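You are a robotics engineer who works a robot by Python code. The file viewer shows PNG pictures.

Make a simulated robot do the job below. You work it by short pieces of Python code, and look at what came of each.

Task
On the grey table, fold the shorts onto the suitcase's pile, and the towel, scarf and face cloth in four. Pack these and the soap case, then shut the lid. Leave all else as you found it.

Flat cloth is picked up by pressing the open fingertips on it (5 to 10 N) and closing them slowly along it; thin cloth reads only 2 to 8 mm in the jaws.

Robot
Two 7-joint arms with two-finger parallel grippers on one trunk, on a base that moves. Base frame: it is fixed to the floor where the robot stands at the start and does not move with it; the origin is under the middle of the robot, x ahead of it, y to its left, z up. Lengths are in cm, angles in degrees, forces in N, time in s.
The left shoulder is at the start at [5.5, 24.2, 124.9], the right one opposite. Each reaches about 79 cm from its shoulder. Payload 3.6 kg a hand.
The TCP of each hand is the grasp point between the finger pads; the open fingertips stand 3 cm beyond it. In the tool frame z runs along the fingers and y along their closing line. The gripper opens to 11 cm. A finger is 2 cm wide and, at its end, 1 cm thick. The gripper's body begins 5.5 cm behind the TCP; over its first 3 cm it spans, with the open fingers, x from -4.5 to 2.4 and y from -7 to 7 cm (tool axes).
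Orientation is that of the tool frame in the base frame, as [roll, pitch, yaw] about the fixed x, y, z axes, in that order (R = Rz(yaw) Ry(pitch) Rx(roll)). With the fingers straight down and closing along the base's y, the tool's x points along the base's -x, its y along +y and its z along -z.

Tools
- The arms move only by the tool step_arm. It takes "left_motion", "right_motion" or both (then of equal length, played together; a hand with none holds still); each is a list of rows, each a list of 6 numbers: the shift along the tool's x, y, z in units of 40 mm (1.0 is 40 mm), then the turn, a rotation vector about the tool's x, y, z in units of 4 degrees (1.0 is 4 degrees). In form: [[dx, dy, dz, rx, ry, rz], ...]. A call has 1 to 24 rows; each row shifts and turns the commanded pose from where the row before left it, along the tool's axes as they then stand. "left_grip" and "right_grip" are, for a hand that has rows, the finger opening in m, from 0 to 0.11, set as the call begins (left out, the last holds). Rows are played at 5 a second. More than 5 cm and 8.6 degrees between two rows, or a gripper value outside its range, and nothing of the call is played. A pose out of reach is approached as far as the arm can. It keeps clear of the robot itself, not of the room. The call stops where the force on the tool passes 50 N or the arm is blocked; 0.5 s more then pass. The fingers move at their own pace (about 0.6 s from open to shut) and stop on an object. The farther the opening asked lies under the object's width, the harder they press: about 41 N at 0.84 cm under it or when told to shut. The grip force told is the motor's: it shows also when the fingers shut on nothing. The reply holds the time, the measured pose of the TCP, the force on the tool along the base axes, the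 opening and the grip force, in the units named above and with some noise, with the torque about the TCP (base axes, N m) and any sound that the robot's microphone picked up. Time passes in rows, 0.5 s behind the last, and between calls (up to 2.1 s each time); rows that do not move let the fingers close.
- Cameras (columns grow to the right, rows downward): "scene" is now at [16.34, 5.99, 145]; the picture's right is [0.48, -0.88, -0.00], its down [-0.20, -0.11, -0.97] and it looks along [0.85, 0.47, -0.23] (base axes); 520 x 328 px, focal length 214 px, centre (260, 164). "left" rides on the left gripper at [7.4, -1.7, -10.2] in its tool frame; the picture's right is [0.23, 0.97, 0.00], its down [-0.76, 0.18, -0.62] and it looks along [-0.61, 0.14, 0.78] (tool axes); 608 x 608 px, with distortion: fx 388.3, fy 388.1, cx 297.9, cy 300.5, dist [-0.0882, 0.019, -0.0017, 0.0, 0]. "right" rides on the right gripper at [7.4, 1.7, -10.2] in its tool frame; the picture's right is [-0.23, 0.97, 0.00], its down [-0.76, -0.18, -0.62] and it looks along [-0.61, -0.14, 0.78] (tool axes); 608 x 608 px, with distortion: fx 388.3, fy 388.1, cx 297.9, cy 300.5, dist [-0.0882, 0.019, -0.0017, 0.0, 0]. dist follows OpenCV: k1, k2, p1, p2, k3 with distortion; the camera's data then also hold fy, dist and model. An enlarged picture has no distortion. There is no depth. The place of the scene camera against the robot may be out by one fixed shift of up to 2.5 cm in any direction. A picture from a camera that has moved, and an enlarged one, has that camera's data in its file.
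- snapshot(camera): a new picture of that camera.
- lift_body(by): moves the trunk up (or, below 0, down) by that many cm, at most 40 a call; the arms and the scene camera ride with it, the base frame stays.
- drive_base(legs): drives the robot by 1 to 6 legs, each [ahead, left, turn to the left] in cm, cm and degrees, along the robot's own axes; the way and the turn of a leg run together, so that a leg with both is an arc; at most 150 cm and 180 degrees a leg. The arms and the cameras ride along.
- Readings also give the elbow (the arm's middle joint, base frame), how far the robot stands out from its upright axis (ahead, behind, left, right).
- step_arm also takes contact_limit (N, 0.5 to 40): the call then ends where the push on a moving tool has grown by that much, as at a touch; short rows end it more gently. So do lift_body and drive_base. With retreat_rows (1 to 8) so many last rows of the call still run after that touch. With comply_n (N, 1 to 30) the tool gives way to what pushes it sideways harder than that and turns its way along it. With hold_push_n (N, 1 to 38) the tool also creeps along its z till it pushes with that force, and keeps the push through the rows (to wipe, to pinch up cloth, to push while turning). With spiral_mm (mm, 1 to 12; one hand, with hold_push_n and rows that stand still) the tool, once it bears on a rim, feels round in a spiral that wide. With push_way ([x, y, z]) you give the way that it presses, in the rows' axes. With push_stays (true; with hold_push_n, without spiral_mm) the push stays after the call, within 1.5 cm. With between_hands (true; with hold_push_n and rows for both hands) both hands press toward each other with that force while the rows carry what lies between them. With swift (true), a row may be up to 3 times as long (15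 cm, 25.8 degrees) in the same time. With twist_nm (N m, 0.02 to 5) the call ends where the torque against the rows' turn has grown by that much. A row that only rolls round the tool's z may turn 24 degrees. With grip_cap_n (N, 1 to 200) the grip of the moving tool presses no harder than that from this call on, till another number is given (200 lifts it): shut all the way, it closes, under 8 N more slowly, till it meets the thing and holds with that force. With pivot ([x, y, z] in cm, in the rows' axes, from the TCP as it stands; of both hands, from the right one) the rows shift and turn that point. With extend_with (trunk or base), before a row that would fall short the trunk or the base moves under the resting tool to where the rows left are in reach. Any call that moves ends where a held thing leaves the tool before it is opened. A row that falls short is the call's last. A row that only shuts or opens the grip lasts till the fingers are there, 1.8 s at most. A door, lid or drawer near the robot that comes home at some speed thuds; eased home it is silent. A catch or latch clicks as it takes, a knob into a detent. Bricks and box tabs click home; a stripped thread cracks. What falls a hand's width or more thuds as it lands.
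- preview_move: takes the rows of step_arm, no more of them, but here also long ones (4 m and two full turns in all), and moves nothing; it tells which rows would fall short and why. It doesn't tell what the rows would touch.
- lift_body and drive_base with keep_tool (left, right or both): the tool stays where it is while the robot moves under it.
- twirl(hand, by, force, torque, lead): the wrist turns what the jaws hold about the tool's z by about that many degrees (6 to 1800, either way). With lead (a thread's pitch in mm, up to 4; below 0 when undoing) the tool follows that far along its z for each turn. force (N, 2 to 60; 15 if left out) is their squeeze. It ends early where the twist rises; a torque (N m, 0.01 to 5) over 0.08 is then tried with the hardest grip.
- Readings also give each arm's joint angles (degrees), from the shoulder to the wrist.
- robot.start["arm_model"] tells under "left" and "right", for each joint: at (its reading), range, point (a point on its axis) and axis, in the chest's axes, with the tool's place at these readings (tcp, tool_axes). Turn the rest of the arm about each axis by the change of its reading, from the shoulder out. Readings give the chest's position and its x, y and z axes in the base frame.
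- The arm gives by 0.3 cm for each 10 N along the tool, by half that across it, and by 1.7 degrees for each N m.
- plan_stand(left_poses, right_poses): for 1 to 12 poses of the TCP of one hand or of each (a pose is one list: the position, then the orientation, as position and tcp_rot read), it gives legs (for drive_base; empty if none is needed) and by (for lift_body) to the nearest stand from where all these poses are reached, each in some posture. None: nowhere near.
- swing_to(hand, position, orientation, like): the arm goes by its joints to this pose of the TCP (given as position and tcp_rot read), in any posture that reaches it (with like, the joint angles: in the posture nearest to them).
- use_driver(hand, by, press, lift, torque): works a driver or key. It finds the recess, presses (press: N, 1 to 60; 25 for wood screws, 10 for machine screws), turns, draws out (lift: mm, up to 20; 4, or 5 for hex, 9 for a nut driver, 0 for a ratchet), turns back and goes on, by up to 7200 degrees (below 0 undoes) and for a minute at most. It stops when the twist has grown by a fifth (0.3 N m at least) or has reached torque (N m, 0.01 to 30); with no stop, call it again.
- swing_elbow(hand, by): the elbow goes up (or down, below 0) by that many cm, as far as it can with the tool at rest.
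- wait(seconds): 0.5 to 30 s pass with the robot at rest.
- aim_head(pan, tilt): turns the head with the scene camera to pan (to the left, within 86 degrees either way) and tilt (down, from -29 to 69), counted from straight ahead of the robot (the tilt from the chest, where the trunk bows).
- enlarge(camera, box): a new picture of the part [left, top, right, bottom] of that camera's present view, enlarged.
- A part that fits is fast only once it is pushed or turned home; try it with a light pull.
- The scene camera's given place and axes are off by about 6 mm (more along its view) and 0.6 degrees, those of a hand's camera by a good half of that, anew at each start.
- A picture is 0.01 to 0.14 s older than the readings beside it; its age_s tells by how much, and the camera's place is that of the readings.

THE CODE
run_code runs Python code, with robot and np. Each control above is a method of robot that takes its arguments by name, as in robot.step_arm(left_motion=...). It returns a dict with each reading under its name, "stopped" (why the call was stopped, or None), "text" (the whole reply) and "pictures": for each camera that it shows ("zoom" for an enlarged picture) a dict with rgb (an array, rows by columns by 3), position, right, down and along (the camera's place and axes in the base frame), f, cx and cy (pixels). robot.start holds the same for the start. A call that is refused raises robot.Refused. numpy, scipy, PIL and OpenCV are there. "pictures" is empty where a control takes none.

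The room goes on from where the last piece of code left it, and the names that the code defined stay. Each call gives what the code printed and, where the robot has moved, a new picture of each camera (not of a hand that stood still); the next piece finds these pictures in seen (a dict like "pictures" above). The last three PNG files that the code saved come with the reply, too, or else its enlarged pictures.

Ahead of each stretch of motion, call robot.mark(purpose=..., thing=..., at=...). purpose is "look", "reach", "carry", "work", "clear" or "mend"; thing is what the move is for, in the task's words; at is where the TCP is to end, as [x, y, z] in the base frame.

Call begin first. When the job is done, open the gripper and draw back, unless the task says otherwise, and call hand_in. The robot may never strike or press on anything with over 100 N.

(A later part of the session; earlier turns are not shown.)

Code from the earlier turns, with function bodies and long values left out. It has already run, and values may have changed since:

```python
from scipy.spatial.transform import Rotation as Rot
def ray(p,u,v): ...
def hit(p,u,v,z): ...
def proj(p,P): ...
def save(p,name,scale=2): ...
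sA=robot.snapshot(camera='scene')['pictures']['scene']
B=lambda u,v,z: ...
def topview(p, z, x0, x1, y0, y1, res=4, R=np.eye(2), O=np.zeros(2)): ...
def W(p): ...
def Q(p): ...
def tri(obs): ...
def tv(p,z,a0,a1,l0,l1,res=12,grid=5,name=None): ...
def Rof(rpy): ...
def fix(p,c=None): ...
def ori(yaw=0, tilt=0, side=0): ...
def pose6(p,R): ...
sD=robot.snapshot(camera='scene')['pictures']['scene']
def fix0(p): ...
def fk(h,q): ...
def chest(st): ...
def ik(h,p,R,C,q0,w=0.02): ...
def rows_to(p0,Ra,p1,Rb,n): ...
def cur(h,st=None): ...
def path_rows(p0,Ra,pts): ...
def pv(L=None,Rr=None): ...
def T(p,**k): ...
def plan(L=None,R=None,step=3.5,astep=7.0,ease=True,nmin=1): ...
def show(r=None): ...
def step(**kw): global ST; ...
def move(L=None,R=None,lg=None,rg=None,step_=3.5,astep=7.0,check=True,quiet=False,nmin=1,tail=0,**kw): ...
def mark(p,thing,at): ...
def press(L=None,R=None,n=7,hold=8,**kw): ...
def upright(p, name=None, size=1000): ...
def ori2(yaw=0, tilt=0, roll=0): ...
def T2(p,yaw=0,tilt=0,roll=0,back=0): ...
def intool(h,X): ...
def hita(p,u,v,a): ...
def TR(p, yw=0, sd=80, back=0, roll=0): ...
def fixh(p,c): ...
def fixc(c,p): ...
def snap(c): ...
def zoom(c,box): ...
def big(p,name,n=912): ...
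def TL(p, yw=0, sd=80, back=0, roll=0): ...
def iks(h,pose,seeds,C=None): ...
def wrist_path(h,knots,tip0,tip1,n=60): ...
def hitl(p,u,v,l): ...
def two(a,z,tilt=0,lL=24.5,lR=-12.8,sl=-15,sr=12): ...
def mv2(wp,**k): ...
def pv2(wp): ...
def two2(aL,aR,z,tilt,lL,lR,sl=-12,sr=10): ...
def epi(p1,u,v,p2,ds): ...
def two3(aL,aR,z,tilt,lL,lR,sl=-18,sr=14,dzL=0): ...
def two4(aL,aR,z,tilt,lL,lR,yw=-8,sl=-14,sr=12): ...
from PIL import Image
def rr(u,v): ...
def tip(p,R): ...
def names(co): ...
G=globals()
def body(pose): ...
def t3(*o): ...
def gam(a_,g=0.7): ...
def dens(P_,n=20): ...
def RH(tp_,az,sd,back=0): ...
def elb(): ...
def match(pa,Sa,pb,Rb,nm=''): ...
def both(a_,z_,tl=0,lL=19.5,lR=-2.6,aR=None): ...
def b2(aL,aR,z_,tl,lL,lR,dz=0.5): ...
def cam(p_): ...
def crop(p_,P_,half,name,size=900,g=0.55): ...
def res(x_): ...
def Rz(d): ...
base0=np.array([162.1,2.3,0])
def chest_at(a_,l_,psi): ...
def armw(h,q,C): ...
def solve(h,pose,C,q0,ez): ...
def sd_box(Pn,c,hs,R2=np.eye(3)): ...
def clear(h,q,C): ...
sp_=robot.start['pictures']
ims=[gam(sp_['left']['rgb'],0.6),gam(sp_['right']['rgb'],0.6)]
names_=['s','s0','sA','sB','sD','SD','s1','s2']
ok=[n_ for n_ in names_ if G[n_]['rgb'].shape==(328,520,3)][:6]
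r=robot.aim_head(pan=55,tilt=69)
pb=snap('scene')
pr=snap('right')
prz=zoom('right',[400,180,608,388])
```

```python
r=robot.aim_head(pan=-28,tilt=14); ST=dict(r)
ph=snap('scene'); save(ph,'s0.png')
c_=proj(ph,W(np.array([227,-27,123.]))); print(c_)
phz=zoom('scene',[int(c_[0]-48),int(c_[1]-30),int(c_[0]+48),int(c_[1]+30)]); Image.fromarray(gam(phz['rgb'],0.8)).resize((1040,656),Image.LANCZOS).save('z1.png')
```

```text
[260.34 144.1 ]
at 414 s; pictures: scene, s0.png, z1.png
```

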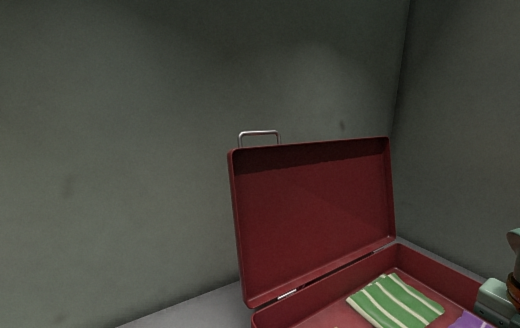

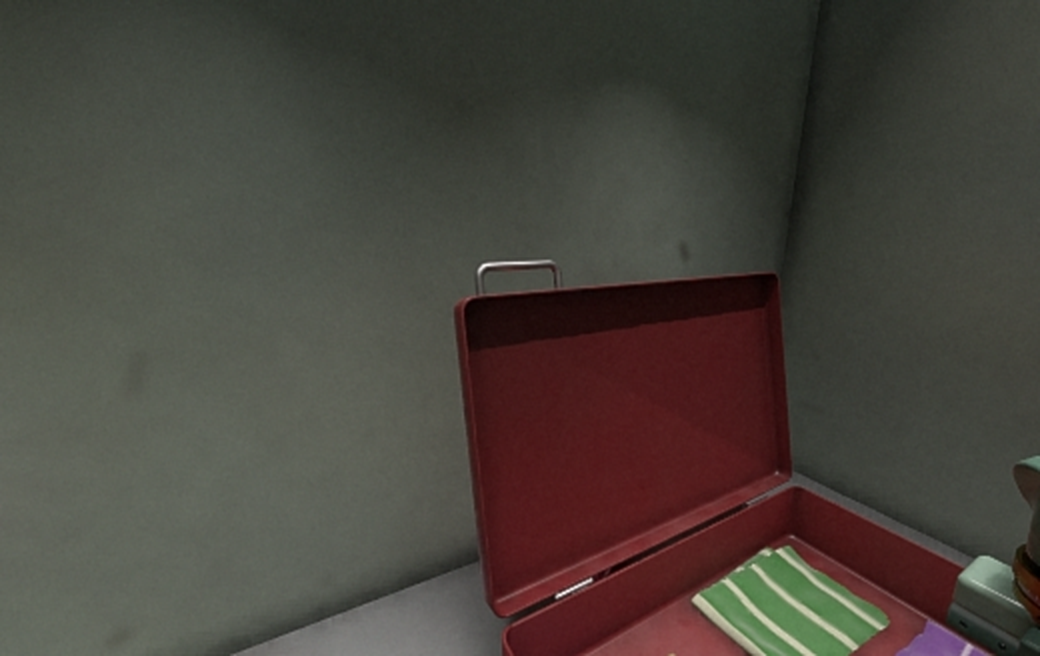

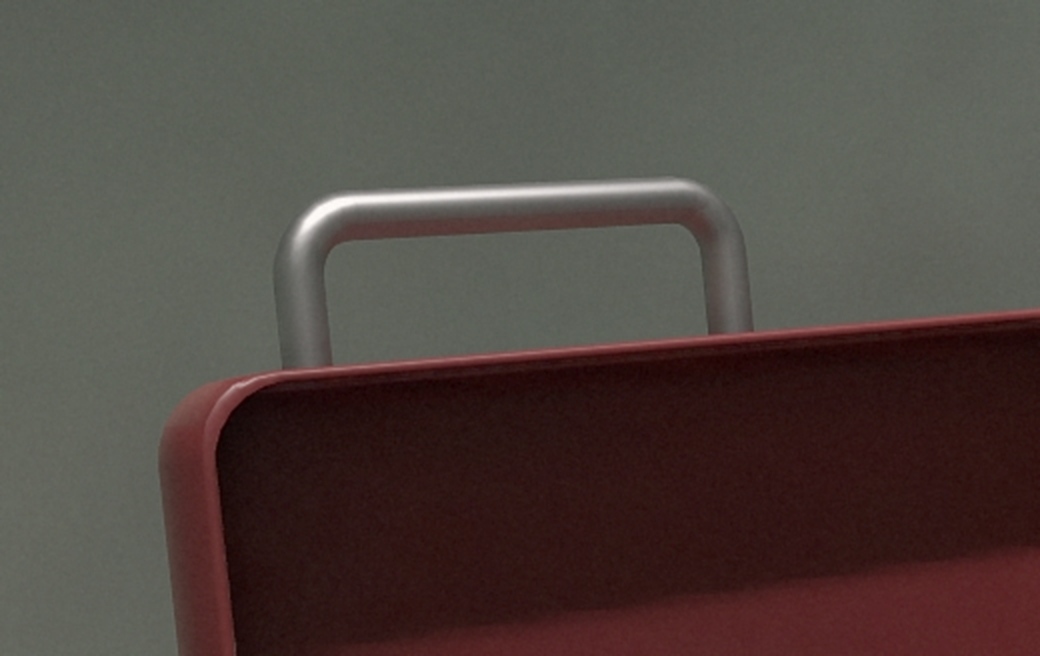

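```python
HG=np.array([219.55,0,89.4])
def lidf(th):
    t=np.radians(th); return np.array([-np.cos(t),0,np.sin(t)]),np.array([np.sin(t),0,np.cos(t)])
for th in (101,102.5,104,105.5):
    u_,n_=lidf(th); o_=Q(np.array(phz['position'])); out=[]
    for (u,v,d_) in ((302,330,1.8),(520,208,1.8),(728,290,1.8),(520,352,0.3),(212,520,0.3)):
        X=hita(phz,u/2,v/2,230); dd=X-o_; t_=(d_-(o_-HG)@n_)/(dd@n_); Y=o_+t_*dd
        out.append((round((Y-HG)@u_,2),round(Y[1],2)))
    print(th,out)
def LH(th,Rr=37.0,l_=-25.8,be=16,ga=0,d_=1.8,back=0):
    u_,n_=lidf(th); M=np.c_[-u_,n_,[0,-1,0]]
    M=M@Rot.from_euler('x',-ga,degrees=True).as_matrix()@Rot.from_euler('y',-be,degrees=True).as_matrix()
    t_=HG+Rr*u_+d_*n_+np.array([0,l_,0])-back*M[:,2]
    return (tip(t_,M),M)
g0=LH(103,ga=24,l_=-24.8,d_=2.1); print(g0)
Lw=[T2((220,12,108),-80,78),LH(103,ga=24,l_=-24.8,d_=2.1,back=16),LH(103,ga=24,l_=-24.8,d_=2.1,back=6)]
print(pv(Lw+[g0],None))
arc=[LH(th,ga=max(0,24*(th-75)/28)) for th in (95,85,75,60,45,30,20,12,6,0)]
print(pv(Lw+[g0]+arc,None))
Rw=[T((187,-52,97),yaw=-270),T((180,-55,100),yaw=-265),T((173,-57,100),yaw=-260)]
print(pv(None,Rw))
```

```text
101 [(np.float64(34.75), np.float64(-22.61)), (np.float64(36.89), np.float64(-27.64)), (np.float64(34.92), np.float64(-32.47)), (np.float64(33.94), np.float64(-26.56)), (np.float64(31.32), np.float64(-19.85))]
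102.5 [(np.float64(34.84), np.float64(-22.98)), (np.float64(37.04), np.float64(-28.15)), (np.float64(35.02), np.float64(-33.06)), (np.float64(33.98), np.float64(-27.02)), (np.float64(31.3), np.float64(-20.14))]
104 [(np.float64(34.96), np.float64(-23.35)), (np.float64(37.22), np.float64(-28.66)), (np.float64(35.15), np.float64(-33.65)), (np.float64(34.04), np.float64(-27.48)), (np.float64(31.31), np.float64(-20.43))]
105.5 [(np.float64(35.11), np.float64(-23.73)), (np.float64(37.42), np.float64(-29.18)), (np.float64(35.3), np.float64(-34.24)), (np.float64(34.13), np.float64(-27.95)), (np.float64(31.34), np.float64(-20.72))]
(array([228.59, -22.17, 124.44]), array([[-0.11,  0.89,  0.44],
       [-0.25,  0.41, -0.88],
       [-0.96, -0.21,  0.18]]))
every row is in reach
every row is in reach
every row is in reach
at 414 s; pictures: scene
```

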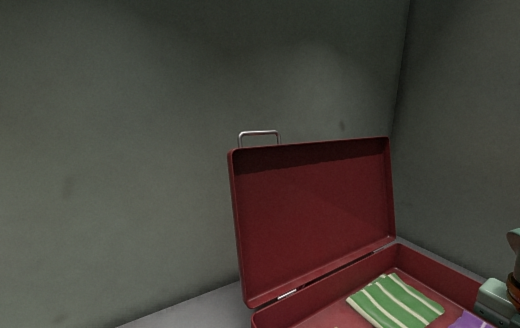

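```python
mark('reach','lid',Lw[-1][0])
r=move(L=Lw,R=Rw,lg=3.4,rg=8.5,step_=3.0,astep=5); elb()
ph=snap('scene')
c_=proj(ph,W(np.array([227,-23,123.])))
phz=zoom('scene',[int(c_[0]-48),int(c_[1]-30),int(c_[0]+48),int(c_[1]+30)]); Image.fromarray(gam(phz['rgb'],0.8)).resize((1040,656),Image.LANCZOS).save('z1.png')
pl=snap('left'); Image.fromarray(gam(pl['rgb'],0.8)).resize((1216,1216),Image.LANCZOS).rotate(180).save('l1.png')
```

```text
left tip [227.16 -19.54 123.86] z [ 0.44 -0.88  0.18] y [ 0.89  0.41 -0.21] w 3.37 gf 0.0 F [-0.06  0.28 -0.2 ] q [102.5, -0.6, -66.6, 67.8, 67.1, -12.6, 30.1]
right tip [172.95 -57.05  99.96] z [-0.   -0.01 -1.  ] y [-0.98 -0.18  0.  ] w 8.47 gf 0.1 F [0.19 0.47 0.1 ] q [98.3, 143.5, -65.7, 115.4, -128.0, 136.1, 3.5]
["left joints allow a turn about the tool's z of: [360.0, -170.0]", "right joints allow a turn about the tool's z of: [190.0, -180.0]", 'stops so far: 1']
elbows [203.8  23.4 110. ] [149.3 -42.7 112.9]
at 418 s; pictures: scene, right, left, z1.png, l1.png
```

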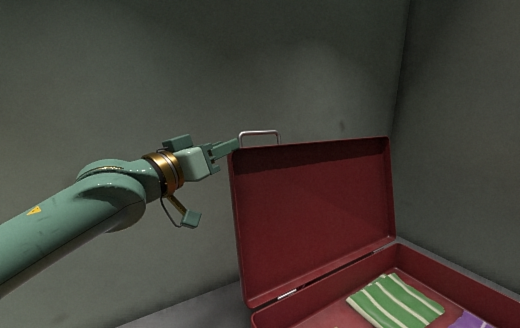

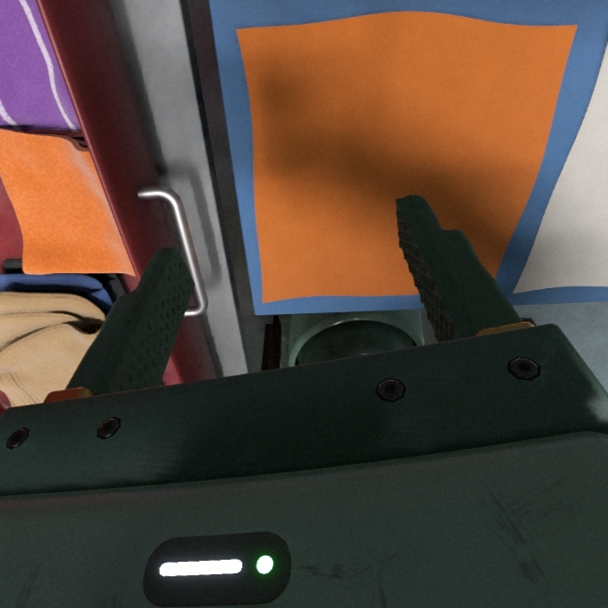

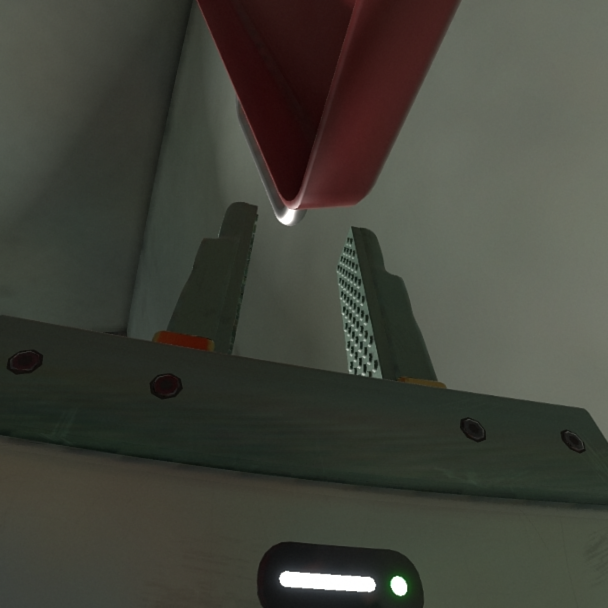

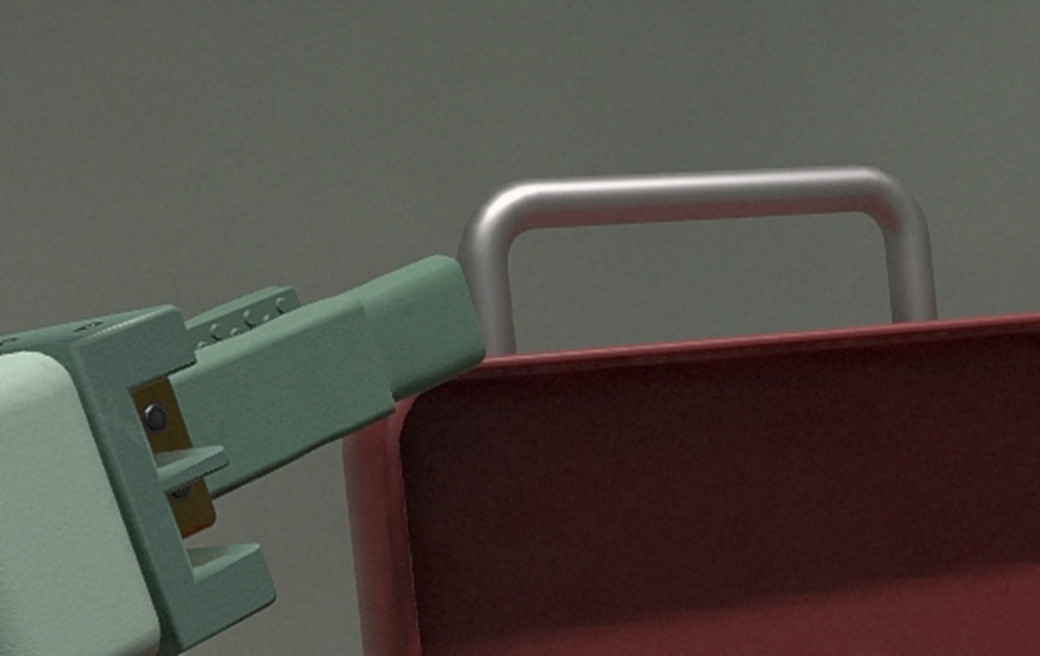

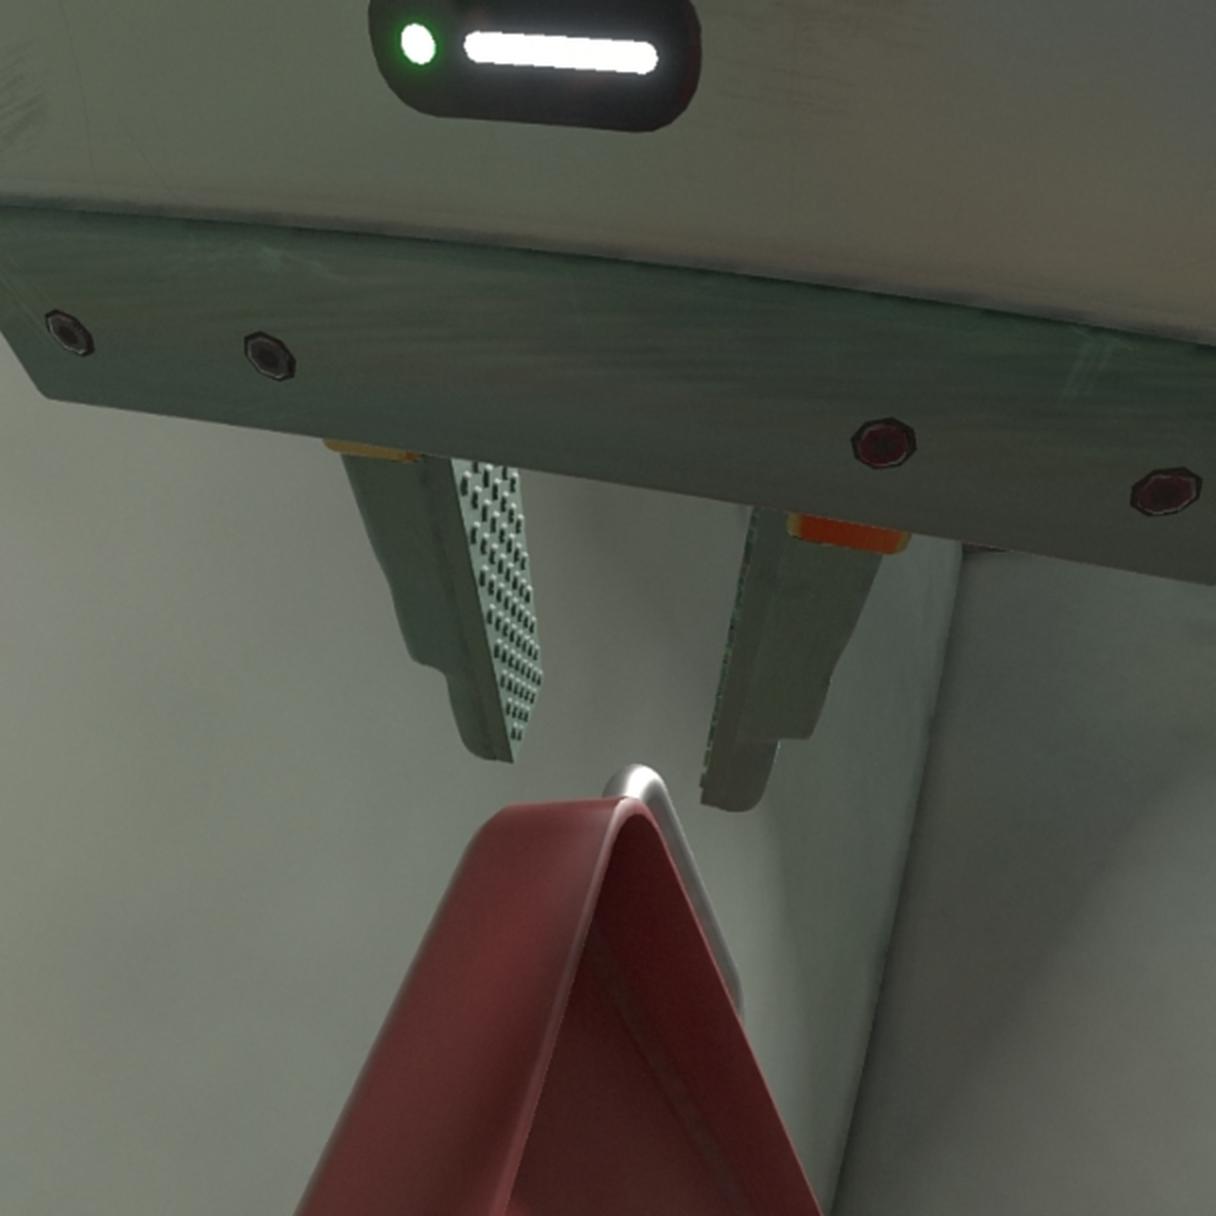

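```python
def lidc_(X,th=103):
    u_,n_=lidf(th); return np.round([(X-HG)@u_,(X-HG)@n_,X[1]],2)
X,e=t3((phz,503/2,212/2),(pl,*rr(637,790))); print('handle corner',X,e,lidc_(X))
X,e=t3((phz,892/2,198/2),(pl,*rr(728,995))); print('handle right corner',X,e,lidc_(X))
X,e=t3((phz,399/2,430/2),(pl,*rr(612,835))); print('rim corner',X,e,lidc_(X))
X,e=t3((phz,408/2,600/2),(pl,*rr(565,1010))); print('rim',X,e,lidc_(X))
for (u,v) in ((478,835),(300,1210)): 
    X=hitl(pl,*rr(u,v),-20.9); print('back',X,lidc_(X))
print(lidc_(cur('left')[0]+3*cur('left')[1][:,2]))
```

```text
handle corner [228.69 -23.15 125.26] [0.23, 0.23] [ 37.     0.84 -23.15]
handle right corner [228.98 -32.27 125.25] [0.38, 0.38] [ 37.05   1.12 -32.27]
rim corner [226.26 -19.99 121.57] [0.18, 0.18] [ 32.85  -0.7  -19.99]
rim [225.43 -19.8  118.53] [0.13, 0.13] [ 29.71  -0.82 -19.8 ]
back [230.17 -20.9  122.  ] [ 34.15   3.01 -20.9 ]
back [228.77 -20.9  115.32] [ 27.32   3.15 -20.9 ]
[ 35.29  -0.34 -19.54]
at 418 s; pictures: none, as the robot has not moved
```

```python
def LP(th):
    s=np.clip((th-76)/26,0,1)
    return LH(th,Rr=37.3,l_=-25.8+1.3*s,be=16,ga=24*s,d_=1.55+0.4*s)
mark('reach','lid',LP(102)[0])
r=move(L=[LH(102,Rr=37.3,l_=-24.5,be=16,ga=24,d_=1.95,back=3.5),LP(102)],step_=1.0,contact_limit=5)
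pl=snap('left'); Image.fromarray(gam(pl['rgb'],0.8)).resize((912,912),Image.LANCZOS).rotate(180).save('l1.png')
phz=zoom('scene',[int(c_[0]-48),int(c_[1]-30),int(c_[0]+48),int(c_[1]+30)]); Image.fromarray(gam(phz['rgb'],0.8)).resize((1040,656),Image.LANCZOS).save('z1.png')
```

```text
left tip [227.32 -19.82 124.06] z [ 0.44 -0.88  0.18] y [ 0.89  0.41 -0.2 ] w 3.37 gf 0.3 F [0.3  0.64 1.8 ] q [103.5, -0.9, -67.9, 66.6, 69.1, -11.4, 28.5]
right tip [172.97 -57.02  99.97] z [-0.   -0.01 -1.  ] y [-0.98 -0.18  0.  ] w 8.47 gf 0.0 F [0.02 0.94 0.2 ] q [98.3, 143.5, -65.7, 115.4, -128.0, 136.1, 3.6]
STOPPED stopped in row 2 (left hand): the force on the tool changed by as much as was asked; the commanded pose now lies on the row's line, as far along as the tool got
["left joints allow a turn about the tool's z of: [360.0, -170.0]", 'stops so far: 1', "stopped in row 2 (left hand): the force on the tool changed by as much as was asked; the commanded pose now lies on the row's line, as far along as the tool got"]
at 419 s; pictures: scene, l1.png, z1.png
```

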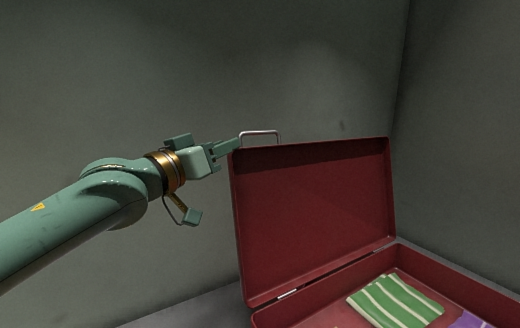

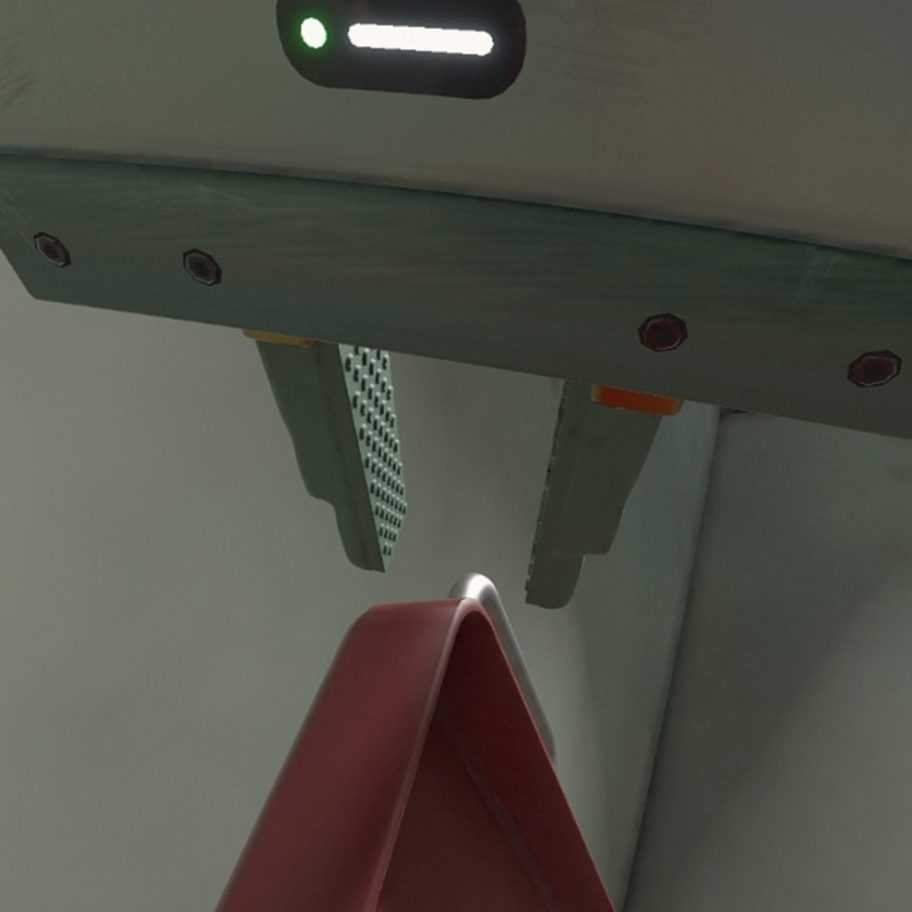

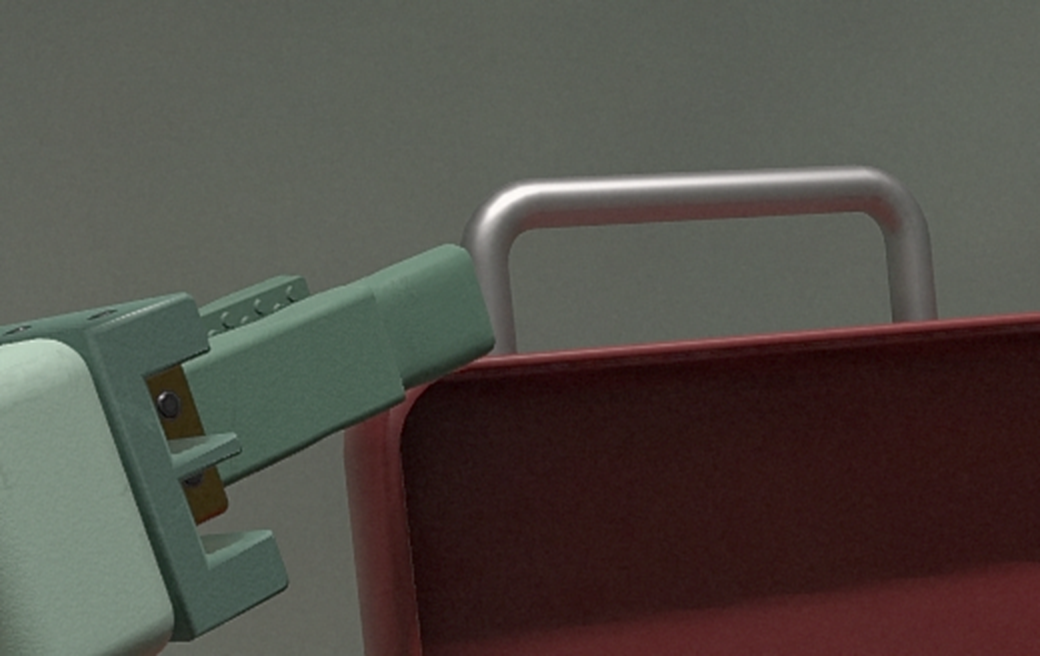

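```python
def LP(th,be=None):
    s=np.clip((th-76)/26,0,1)
    return LH(th,Rr=37.65,l_=-25.7+1.2*s,be=(14-3*s) if be is None else be,ga=24*s,d_=1.55+0.4*s)
mark('reach','lid',LP(102)[0])
r=move(L=[LH(102,Rr=37.65,l_=-24.5,be=11,ga=24,d_=1.95,back=5.0),LP(102)],step_=1.0,contact_limit=5)
pl=snap('left'); Image.fromarray(gam(pl['rgb'],0.8)).resize((912,912),Image.LANCZOS).rotate(180).save('l1.png')
phz=zoom('scene',[int(c_[0]-48),int(c_[1]-30),int(c_[0]+48),int(c_[1]+30)]); Image.fromarray(gam(phz['rgb'],0.8)).resize((1040,656),Image.LANCZOS).save('z1.png')
```

```text
left tip [229.12 -24.54 125.72] z [ 0.43 -0.9   0.1 ] y [ 0.89  0.41 -0.19] w 3.37 gf 0.0 F [-0.08  0.06 -0.2 ] q [108.3, -15.3, -59.7, 42.2, 106.4, -22.0, -11.4]
right tip [172.97 -57.04  99.97] z [-0.   -0.01 -1.  ] y [-0.98 -0.18  0.  ] w 8.47 gf 0.0 F [0.05 0.44 0.  ] q [98.3, 143.5, -65.6, 115.4, -128.0, 136.1, 3.6]
["left joints allow a turn about the tool's z of: [160.0, -210.0]", 'stops so far: 1']
at 422 s; pictures: scene, left, l1.png, z1.png
```

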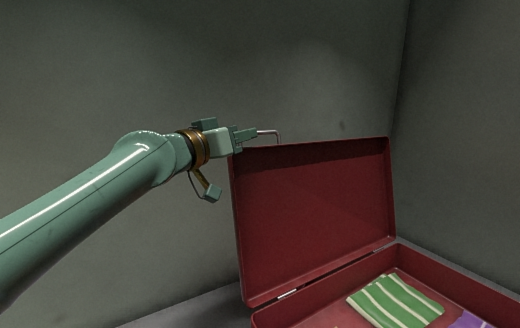

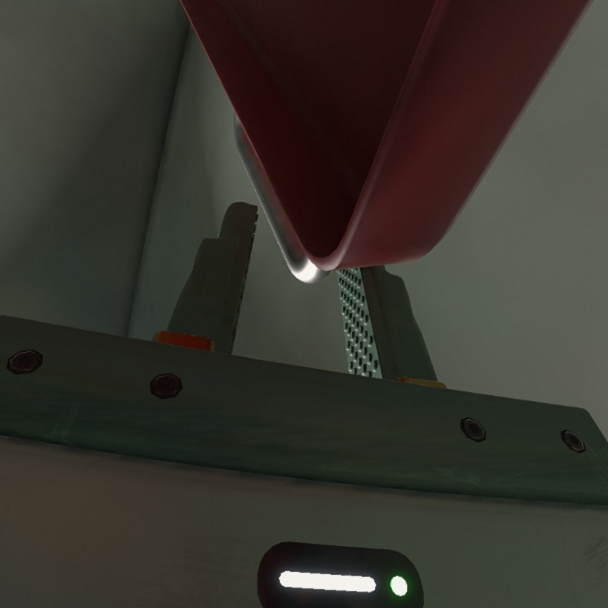

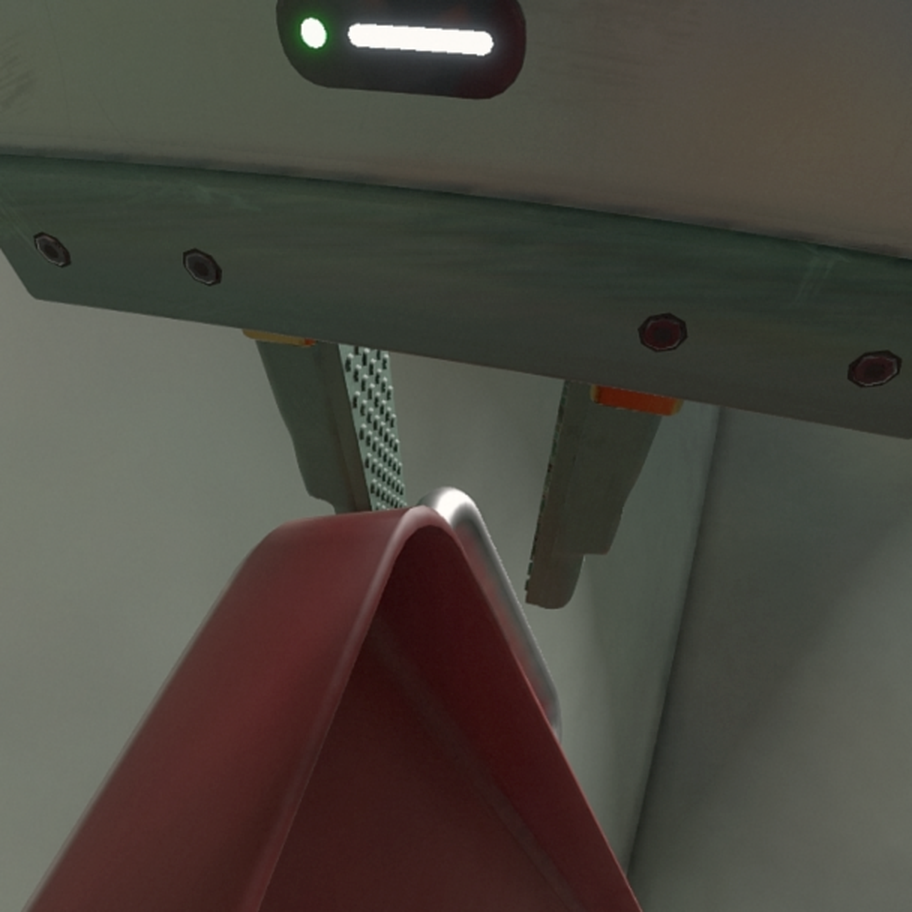

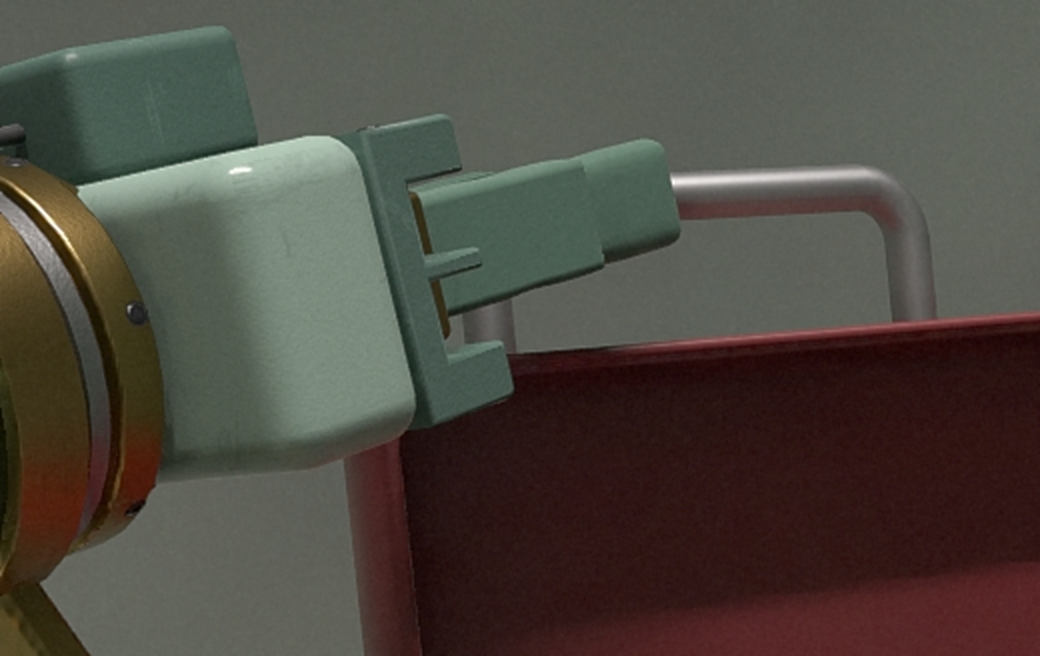

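```python
def arc(t0,t1,dt=3):
    n_=int(np.ceil(abs(t1-t0)/dt)); return [LP(t) for t in np.linspace(t0,t1,n_+1)[1:]]
mark('work','lid',LP(76)[0])
r=move(L=arc(102,76,6.5),lg=2.3,step_=1.5,contact_limit=15); elb()
pl=snap('left'); Image.fromarray(gam(pl['rgb'],0.8)).resize((912,912),Image.LANCZOS).rotate(180).save('l1.png')
ph=snap('scene'); save(ph,'s0.png')
```

```text
left tip [212.03 -25.69 126.29] z [-0.06 -0.97  0.23] y [ 0.97 -0.    0.24] w 2.24 gf 0.0 F [-0.14 -0.03 -0.1 ] q [91.4, -13.5, -46.3, 71.0, 117.3, -37.9, -43.7]
right tip [172.97 -57.05  99.95] z [-0.   -0.01 -1.  ] y [-0.98 -0.18  0.  ] w 8.47 gf 0.0 F [0.08 0.67 0.2 ] q [98.2, 143.5, -65.6, 115.4, -127.9, 136.2, 3.5]
["left joints allow a turn about the tool's z of: [130.0, -250.0]", 'stops so far: 1']
elbows [202.2  17.  105.1] [149.3 -42.7 112.9]
at 429 s; pictures: scene, left, l1.png, s0.png
```

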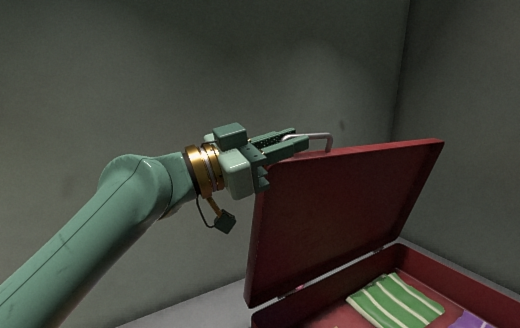

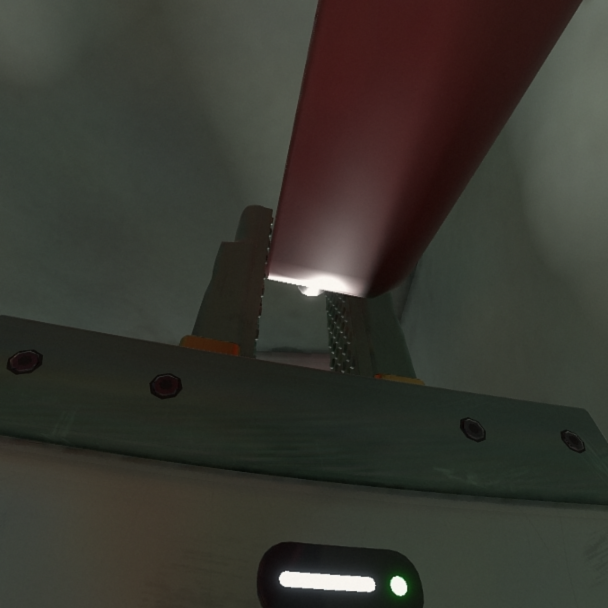

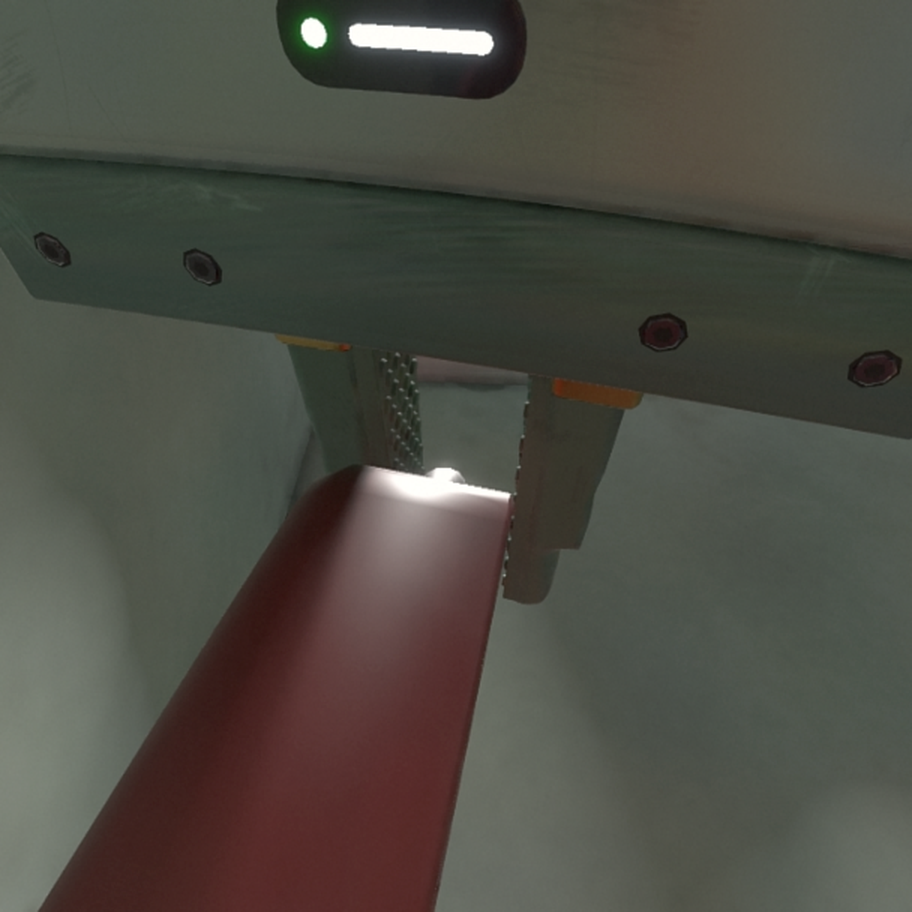

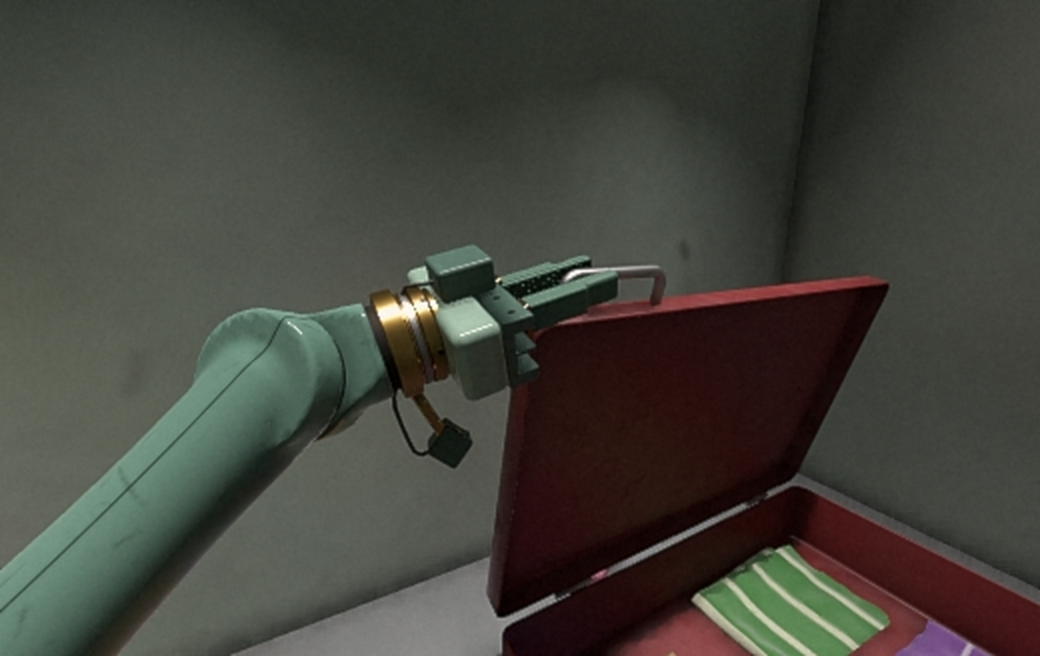

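```python
mark('work','lid',LP(14)[0])
r=move(L=arc(76,45,5),lg=1.6,step_=1.6,astep=3); elb()
r=robot.aim_head(pan=-35,tilt=36); ST=dict(r)
ph=snap('scene'); save(ph,'s0.png')
```

```text
left tip [193.95 -25.7  117.24] z [-0.17 -0.97  0.18] y [0.71 0.   0.7 ] w 1.6 gf 1.0 F [-1.44 -0.37 -2.  ] q [80.8, -6.2, -64.7, 108.4, 68.5, -25.9, -28.5]
right tip [172.94 -57.05  99.96] z [-0.   -0.01 -1.  ] y [-0.98 -0.18  0.  ] w 8.47 gf 0.1 F [0.02 0.94 0.1 ] q [98.2, 143.5, -65.6, 115.4, -127.9, 136.1, 3.5]
["left joints allow a turn about the tool's z of: [360.0, -210.0]", 'stops so far: 1']
elbows [201.4  20.3  98.7] [149.3 -42.7 112.9]
at 433 s; pictures: scene, left, s0.png
```

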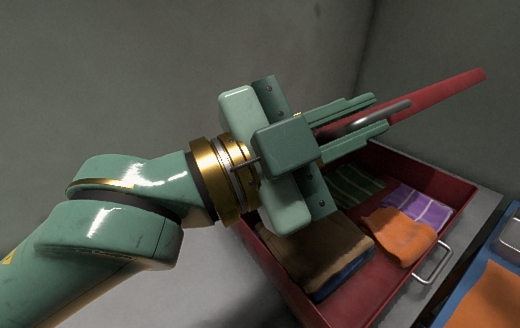

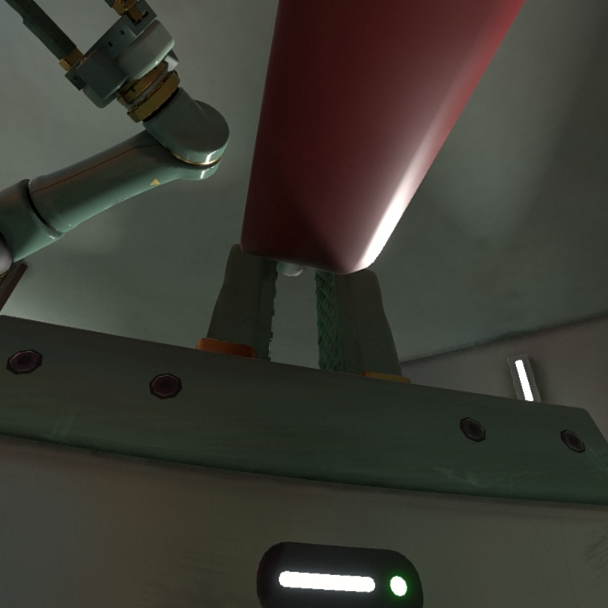

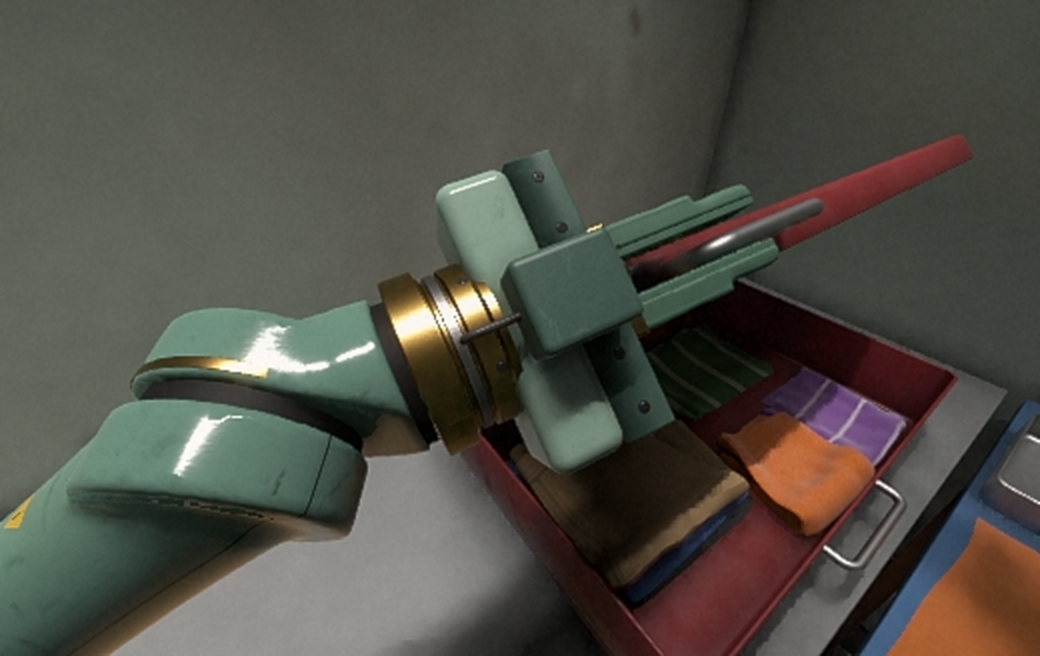

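```python
r=robot.swing_elbow(hand='left',by=10); ST=dict(r); elb()
r=move(L=arc(45,28,5),step_=1.6,astep=3,quiet=True); elb()
if Q(np.array(ST['left_elbow']))[2]>96 and not r['stopped']:
    r=move(L=arc(28,13,5),step_=1.4,astep=3); elb()
ph=snap('scene'); save(ph,'s0.png')
```

```text
elbows [203.8  23.4 108.3] [149.3 -42.7 112.9]
elbows [203.1  22.2 104.1] [149.3 -42.7 113. ]
left tip [183.23 -25.72  99.34] z [-0.24 -0.97  0.05] y [ 0.23 -0.    0.97] w 1.6 gf 1.9 F [ 0.78 -0.27 -3.6 ] q [82.8, -3.5, -99.6, 116.9, -20.2, -20.4, 20.0]
right tip [172.97 -57.05  99.95] z [-0.   -0.01 -1.  ] y [-0.98 -0.18  0.  ] w 8.47 gf 0.0 F [0.27 0.78 0.4 ] q [98.3, 143.5, -65.7, 115.4, -128.0, 136.1, 3.6]
["left joints allow a turn about the tool's z of: [0.0, -30.0]", 'stops so far: 1']
elbows [201.4  21.6  98.1] [149.3 -42.7 113. ]
at 439 s; pictures: scene, left, s0.png
```

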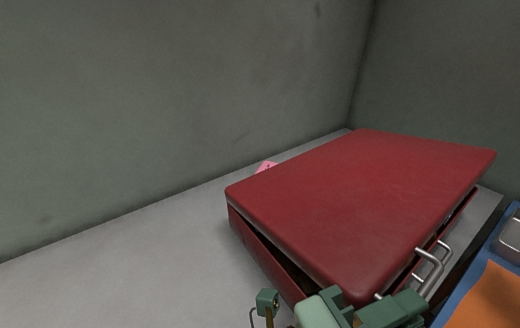

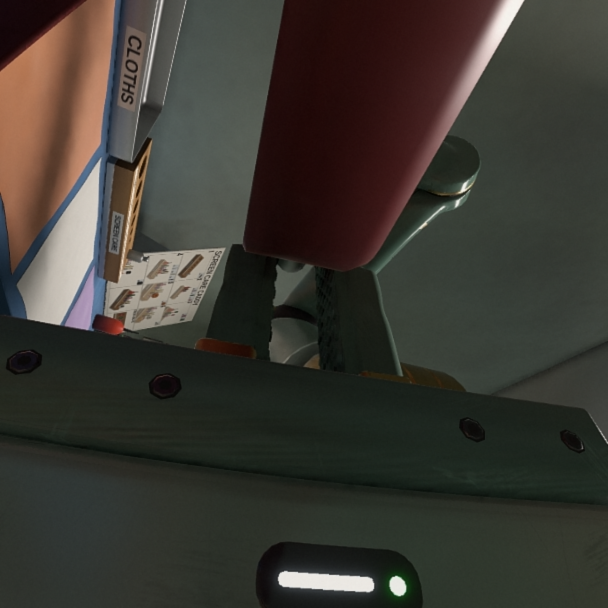

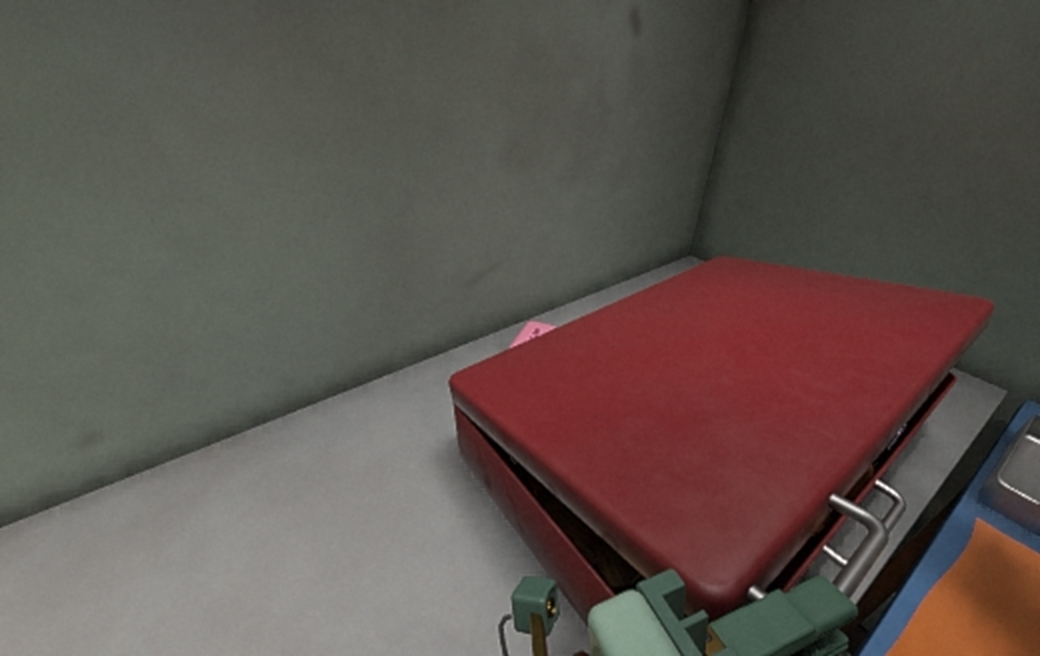

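```python
SC=np.array([230.3,-40.0,0])
Rw=[T((176,-58,108),yaw=-258),T((194,-56,111),yaw=-252),T((214,-48,105),yaw=-243,tilt=5),T2((228.6,-39.0,94),-57,12,180)]
Lw=[LP(12),LP(11),LP(10),LP(9)]
print(pv(Lw,Rw))
print(pv([LP(9)]*5,Rw+[T2((230.3,-40,80.8),-57,10,180)]))
for P_ in Rw[2:]+[T2((230.3,-40,80.8),-57,10,180)]:
    print(np.round(P_[0]-19*P_[1][:,2],1), round(np.linalg.norm(P_[0]-19*P_[1][:,2]-np.array([172.6,-22,109.6])),1), body(P_)[:,0].min().round(1), body(P_)[:,0].max().round(1))
```

```text
left hand would fall short: row 2, 3, 4 (row 2: the arm would meet the robot's body; short by 0.5 cm and 0.0 degrees; the last pose is in reach with the trunk moved by 5.0 cm; with extend_with the robot looks for a place from which the rows are in reach)
left hand would fall short: row 1, 2, 3, 4, 5 (row 1: the arm would meet the robot's body; short by 1.9 cm and 3.0 degrees; the last pose is in reach with the trunk moved by 5.0 cm; with extend_with the robot looks for a place from which the rows are in reach)
right hand would fall short: row 5 (row 5: joint 1, 2 at its end (1 is at the shoulder); short by 2.0 cm and 0.0 degrees; another posture of the arm reaches the last pose; with extend_with the robot looks for a place from which the rows are in reach)
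[212.1 -48.  126.9] 50.3 204.4 220.6
[226.1 -35.2 115.5] 55.4 218.6 234.8
[228.2 -36.8 102.5] 58.0 220.6 236.7
at 439 s; pictures: scene
```

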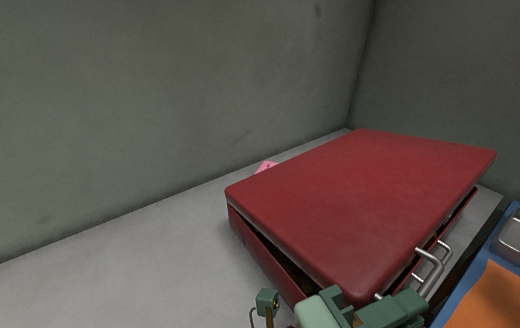

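```python
Rw=[T((176,-58,108),yaw=-258),T((194,-57,111),yaw=-252),T((214,-50,106),yaw=-243,tilt=5)]
mark('reach','soap case',T2((228.6,-39.0,94),-57,12,180)[0])
r=move(R=Rw,step_=3.5,quiet=True); elb(); print(ST['right_joint angles'])
last=[T2((228.8,-40.0,96),-57,12,180),T2((230.3,-40,80.8),-57,10,180)]
print(pv(None,last))
```

```text
elbows [201.4  21.6  98.1] [183.7 -48.1 122.9]
[-18.1, 120.2, 36.1, 72.7, -103.1, 113.6, 27.2]
right hand would fall short: row 2 (row 2: joint 1, 2 at its end (1 is at the shoulder); short by 2.0 cm and 0.0 degrees; another posture of the arm reaches the last pose; with extend_with the robot looks for a place from which the rows are in reach)
at 443 s; pictures: scene, right
```

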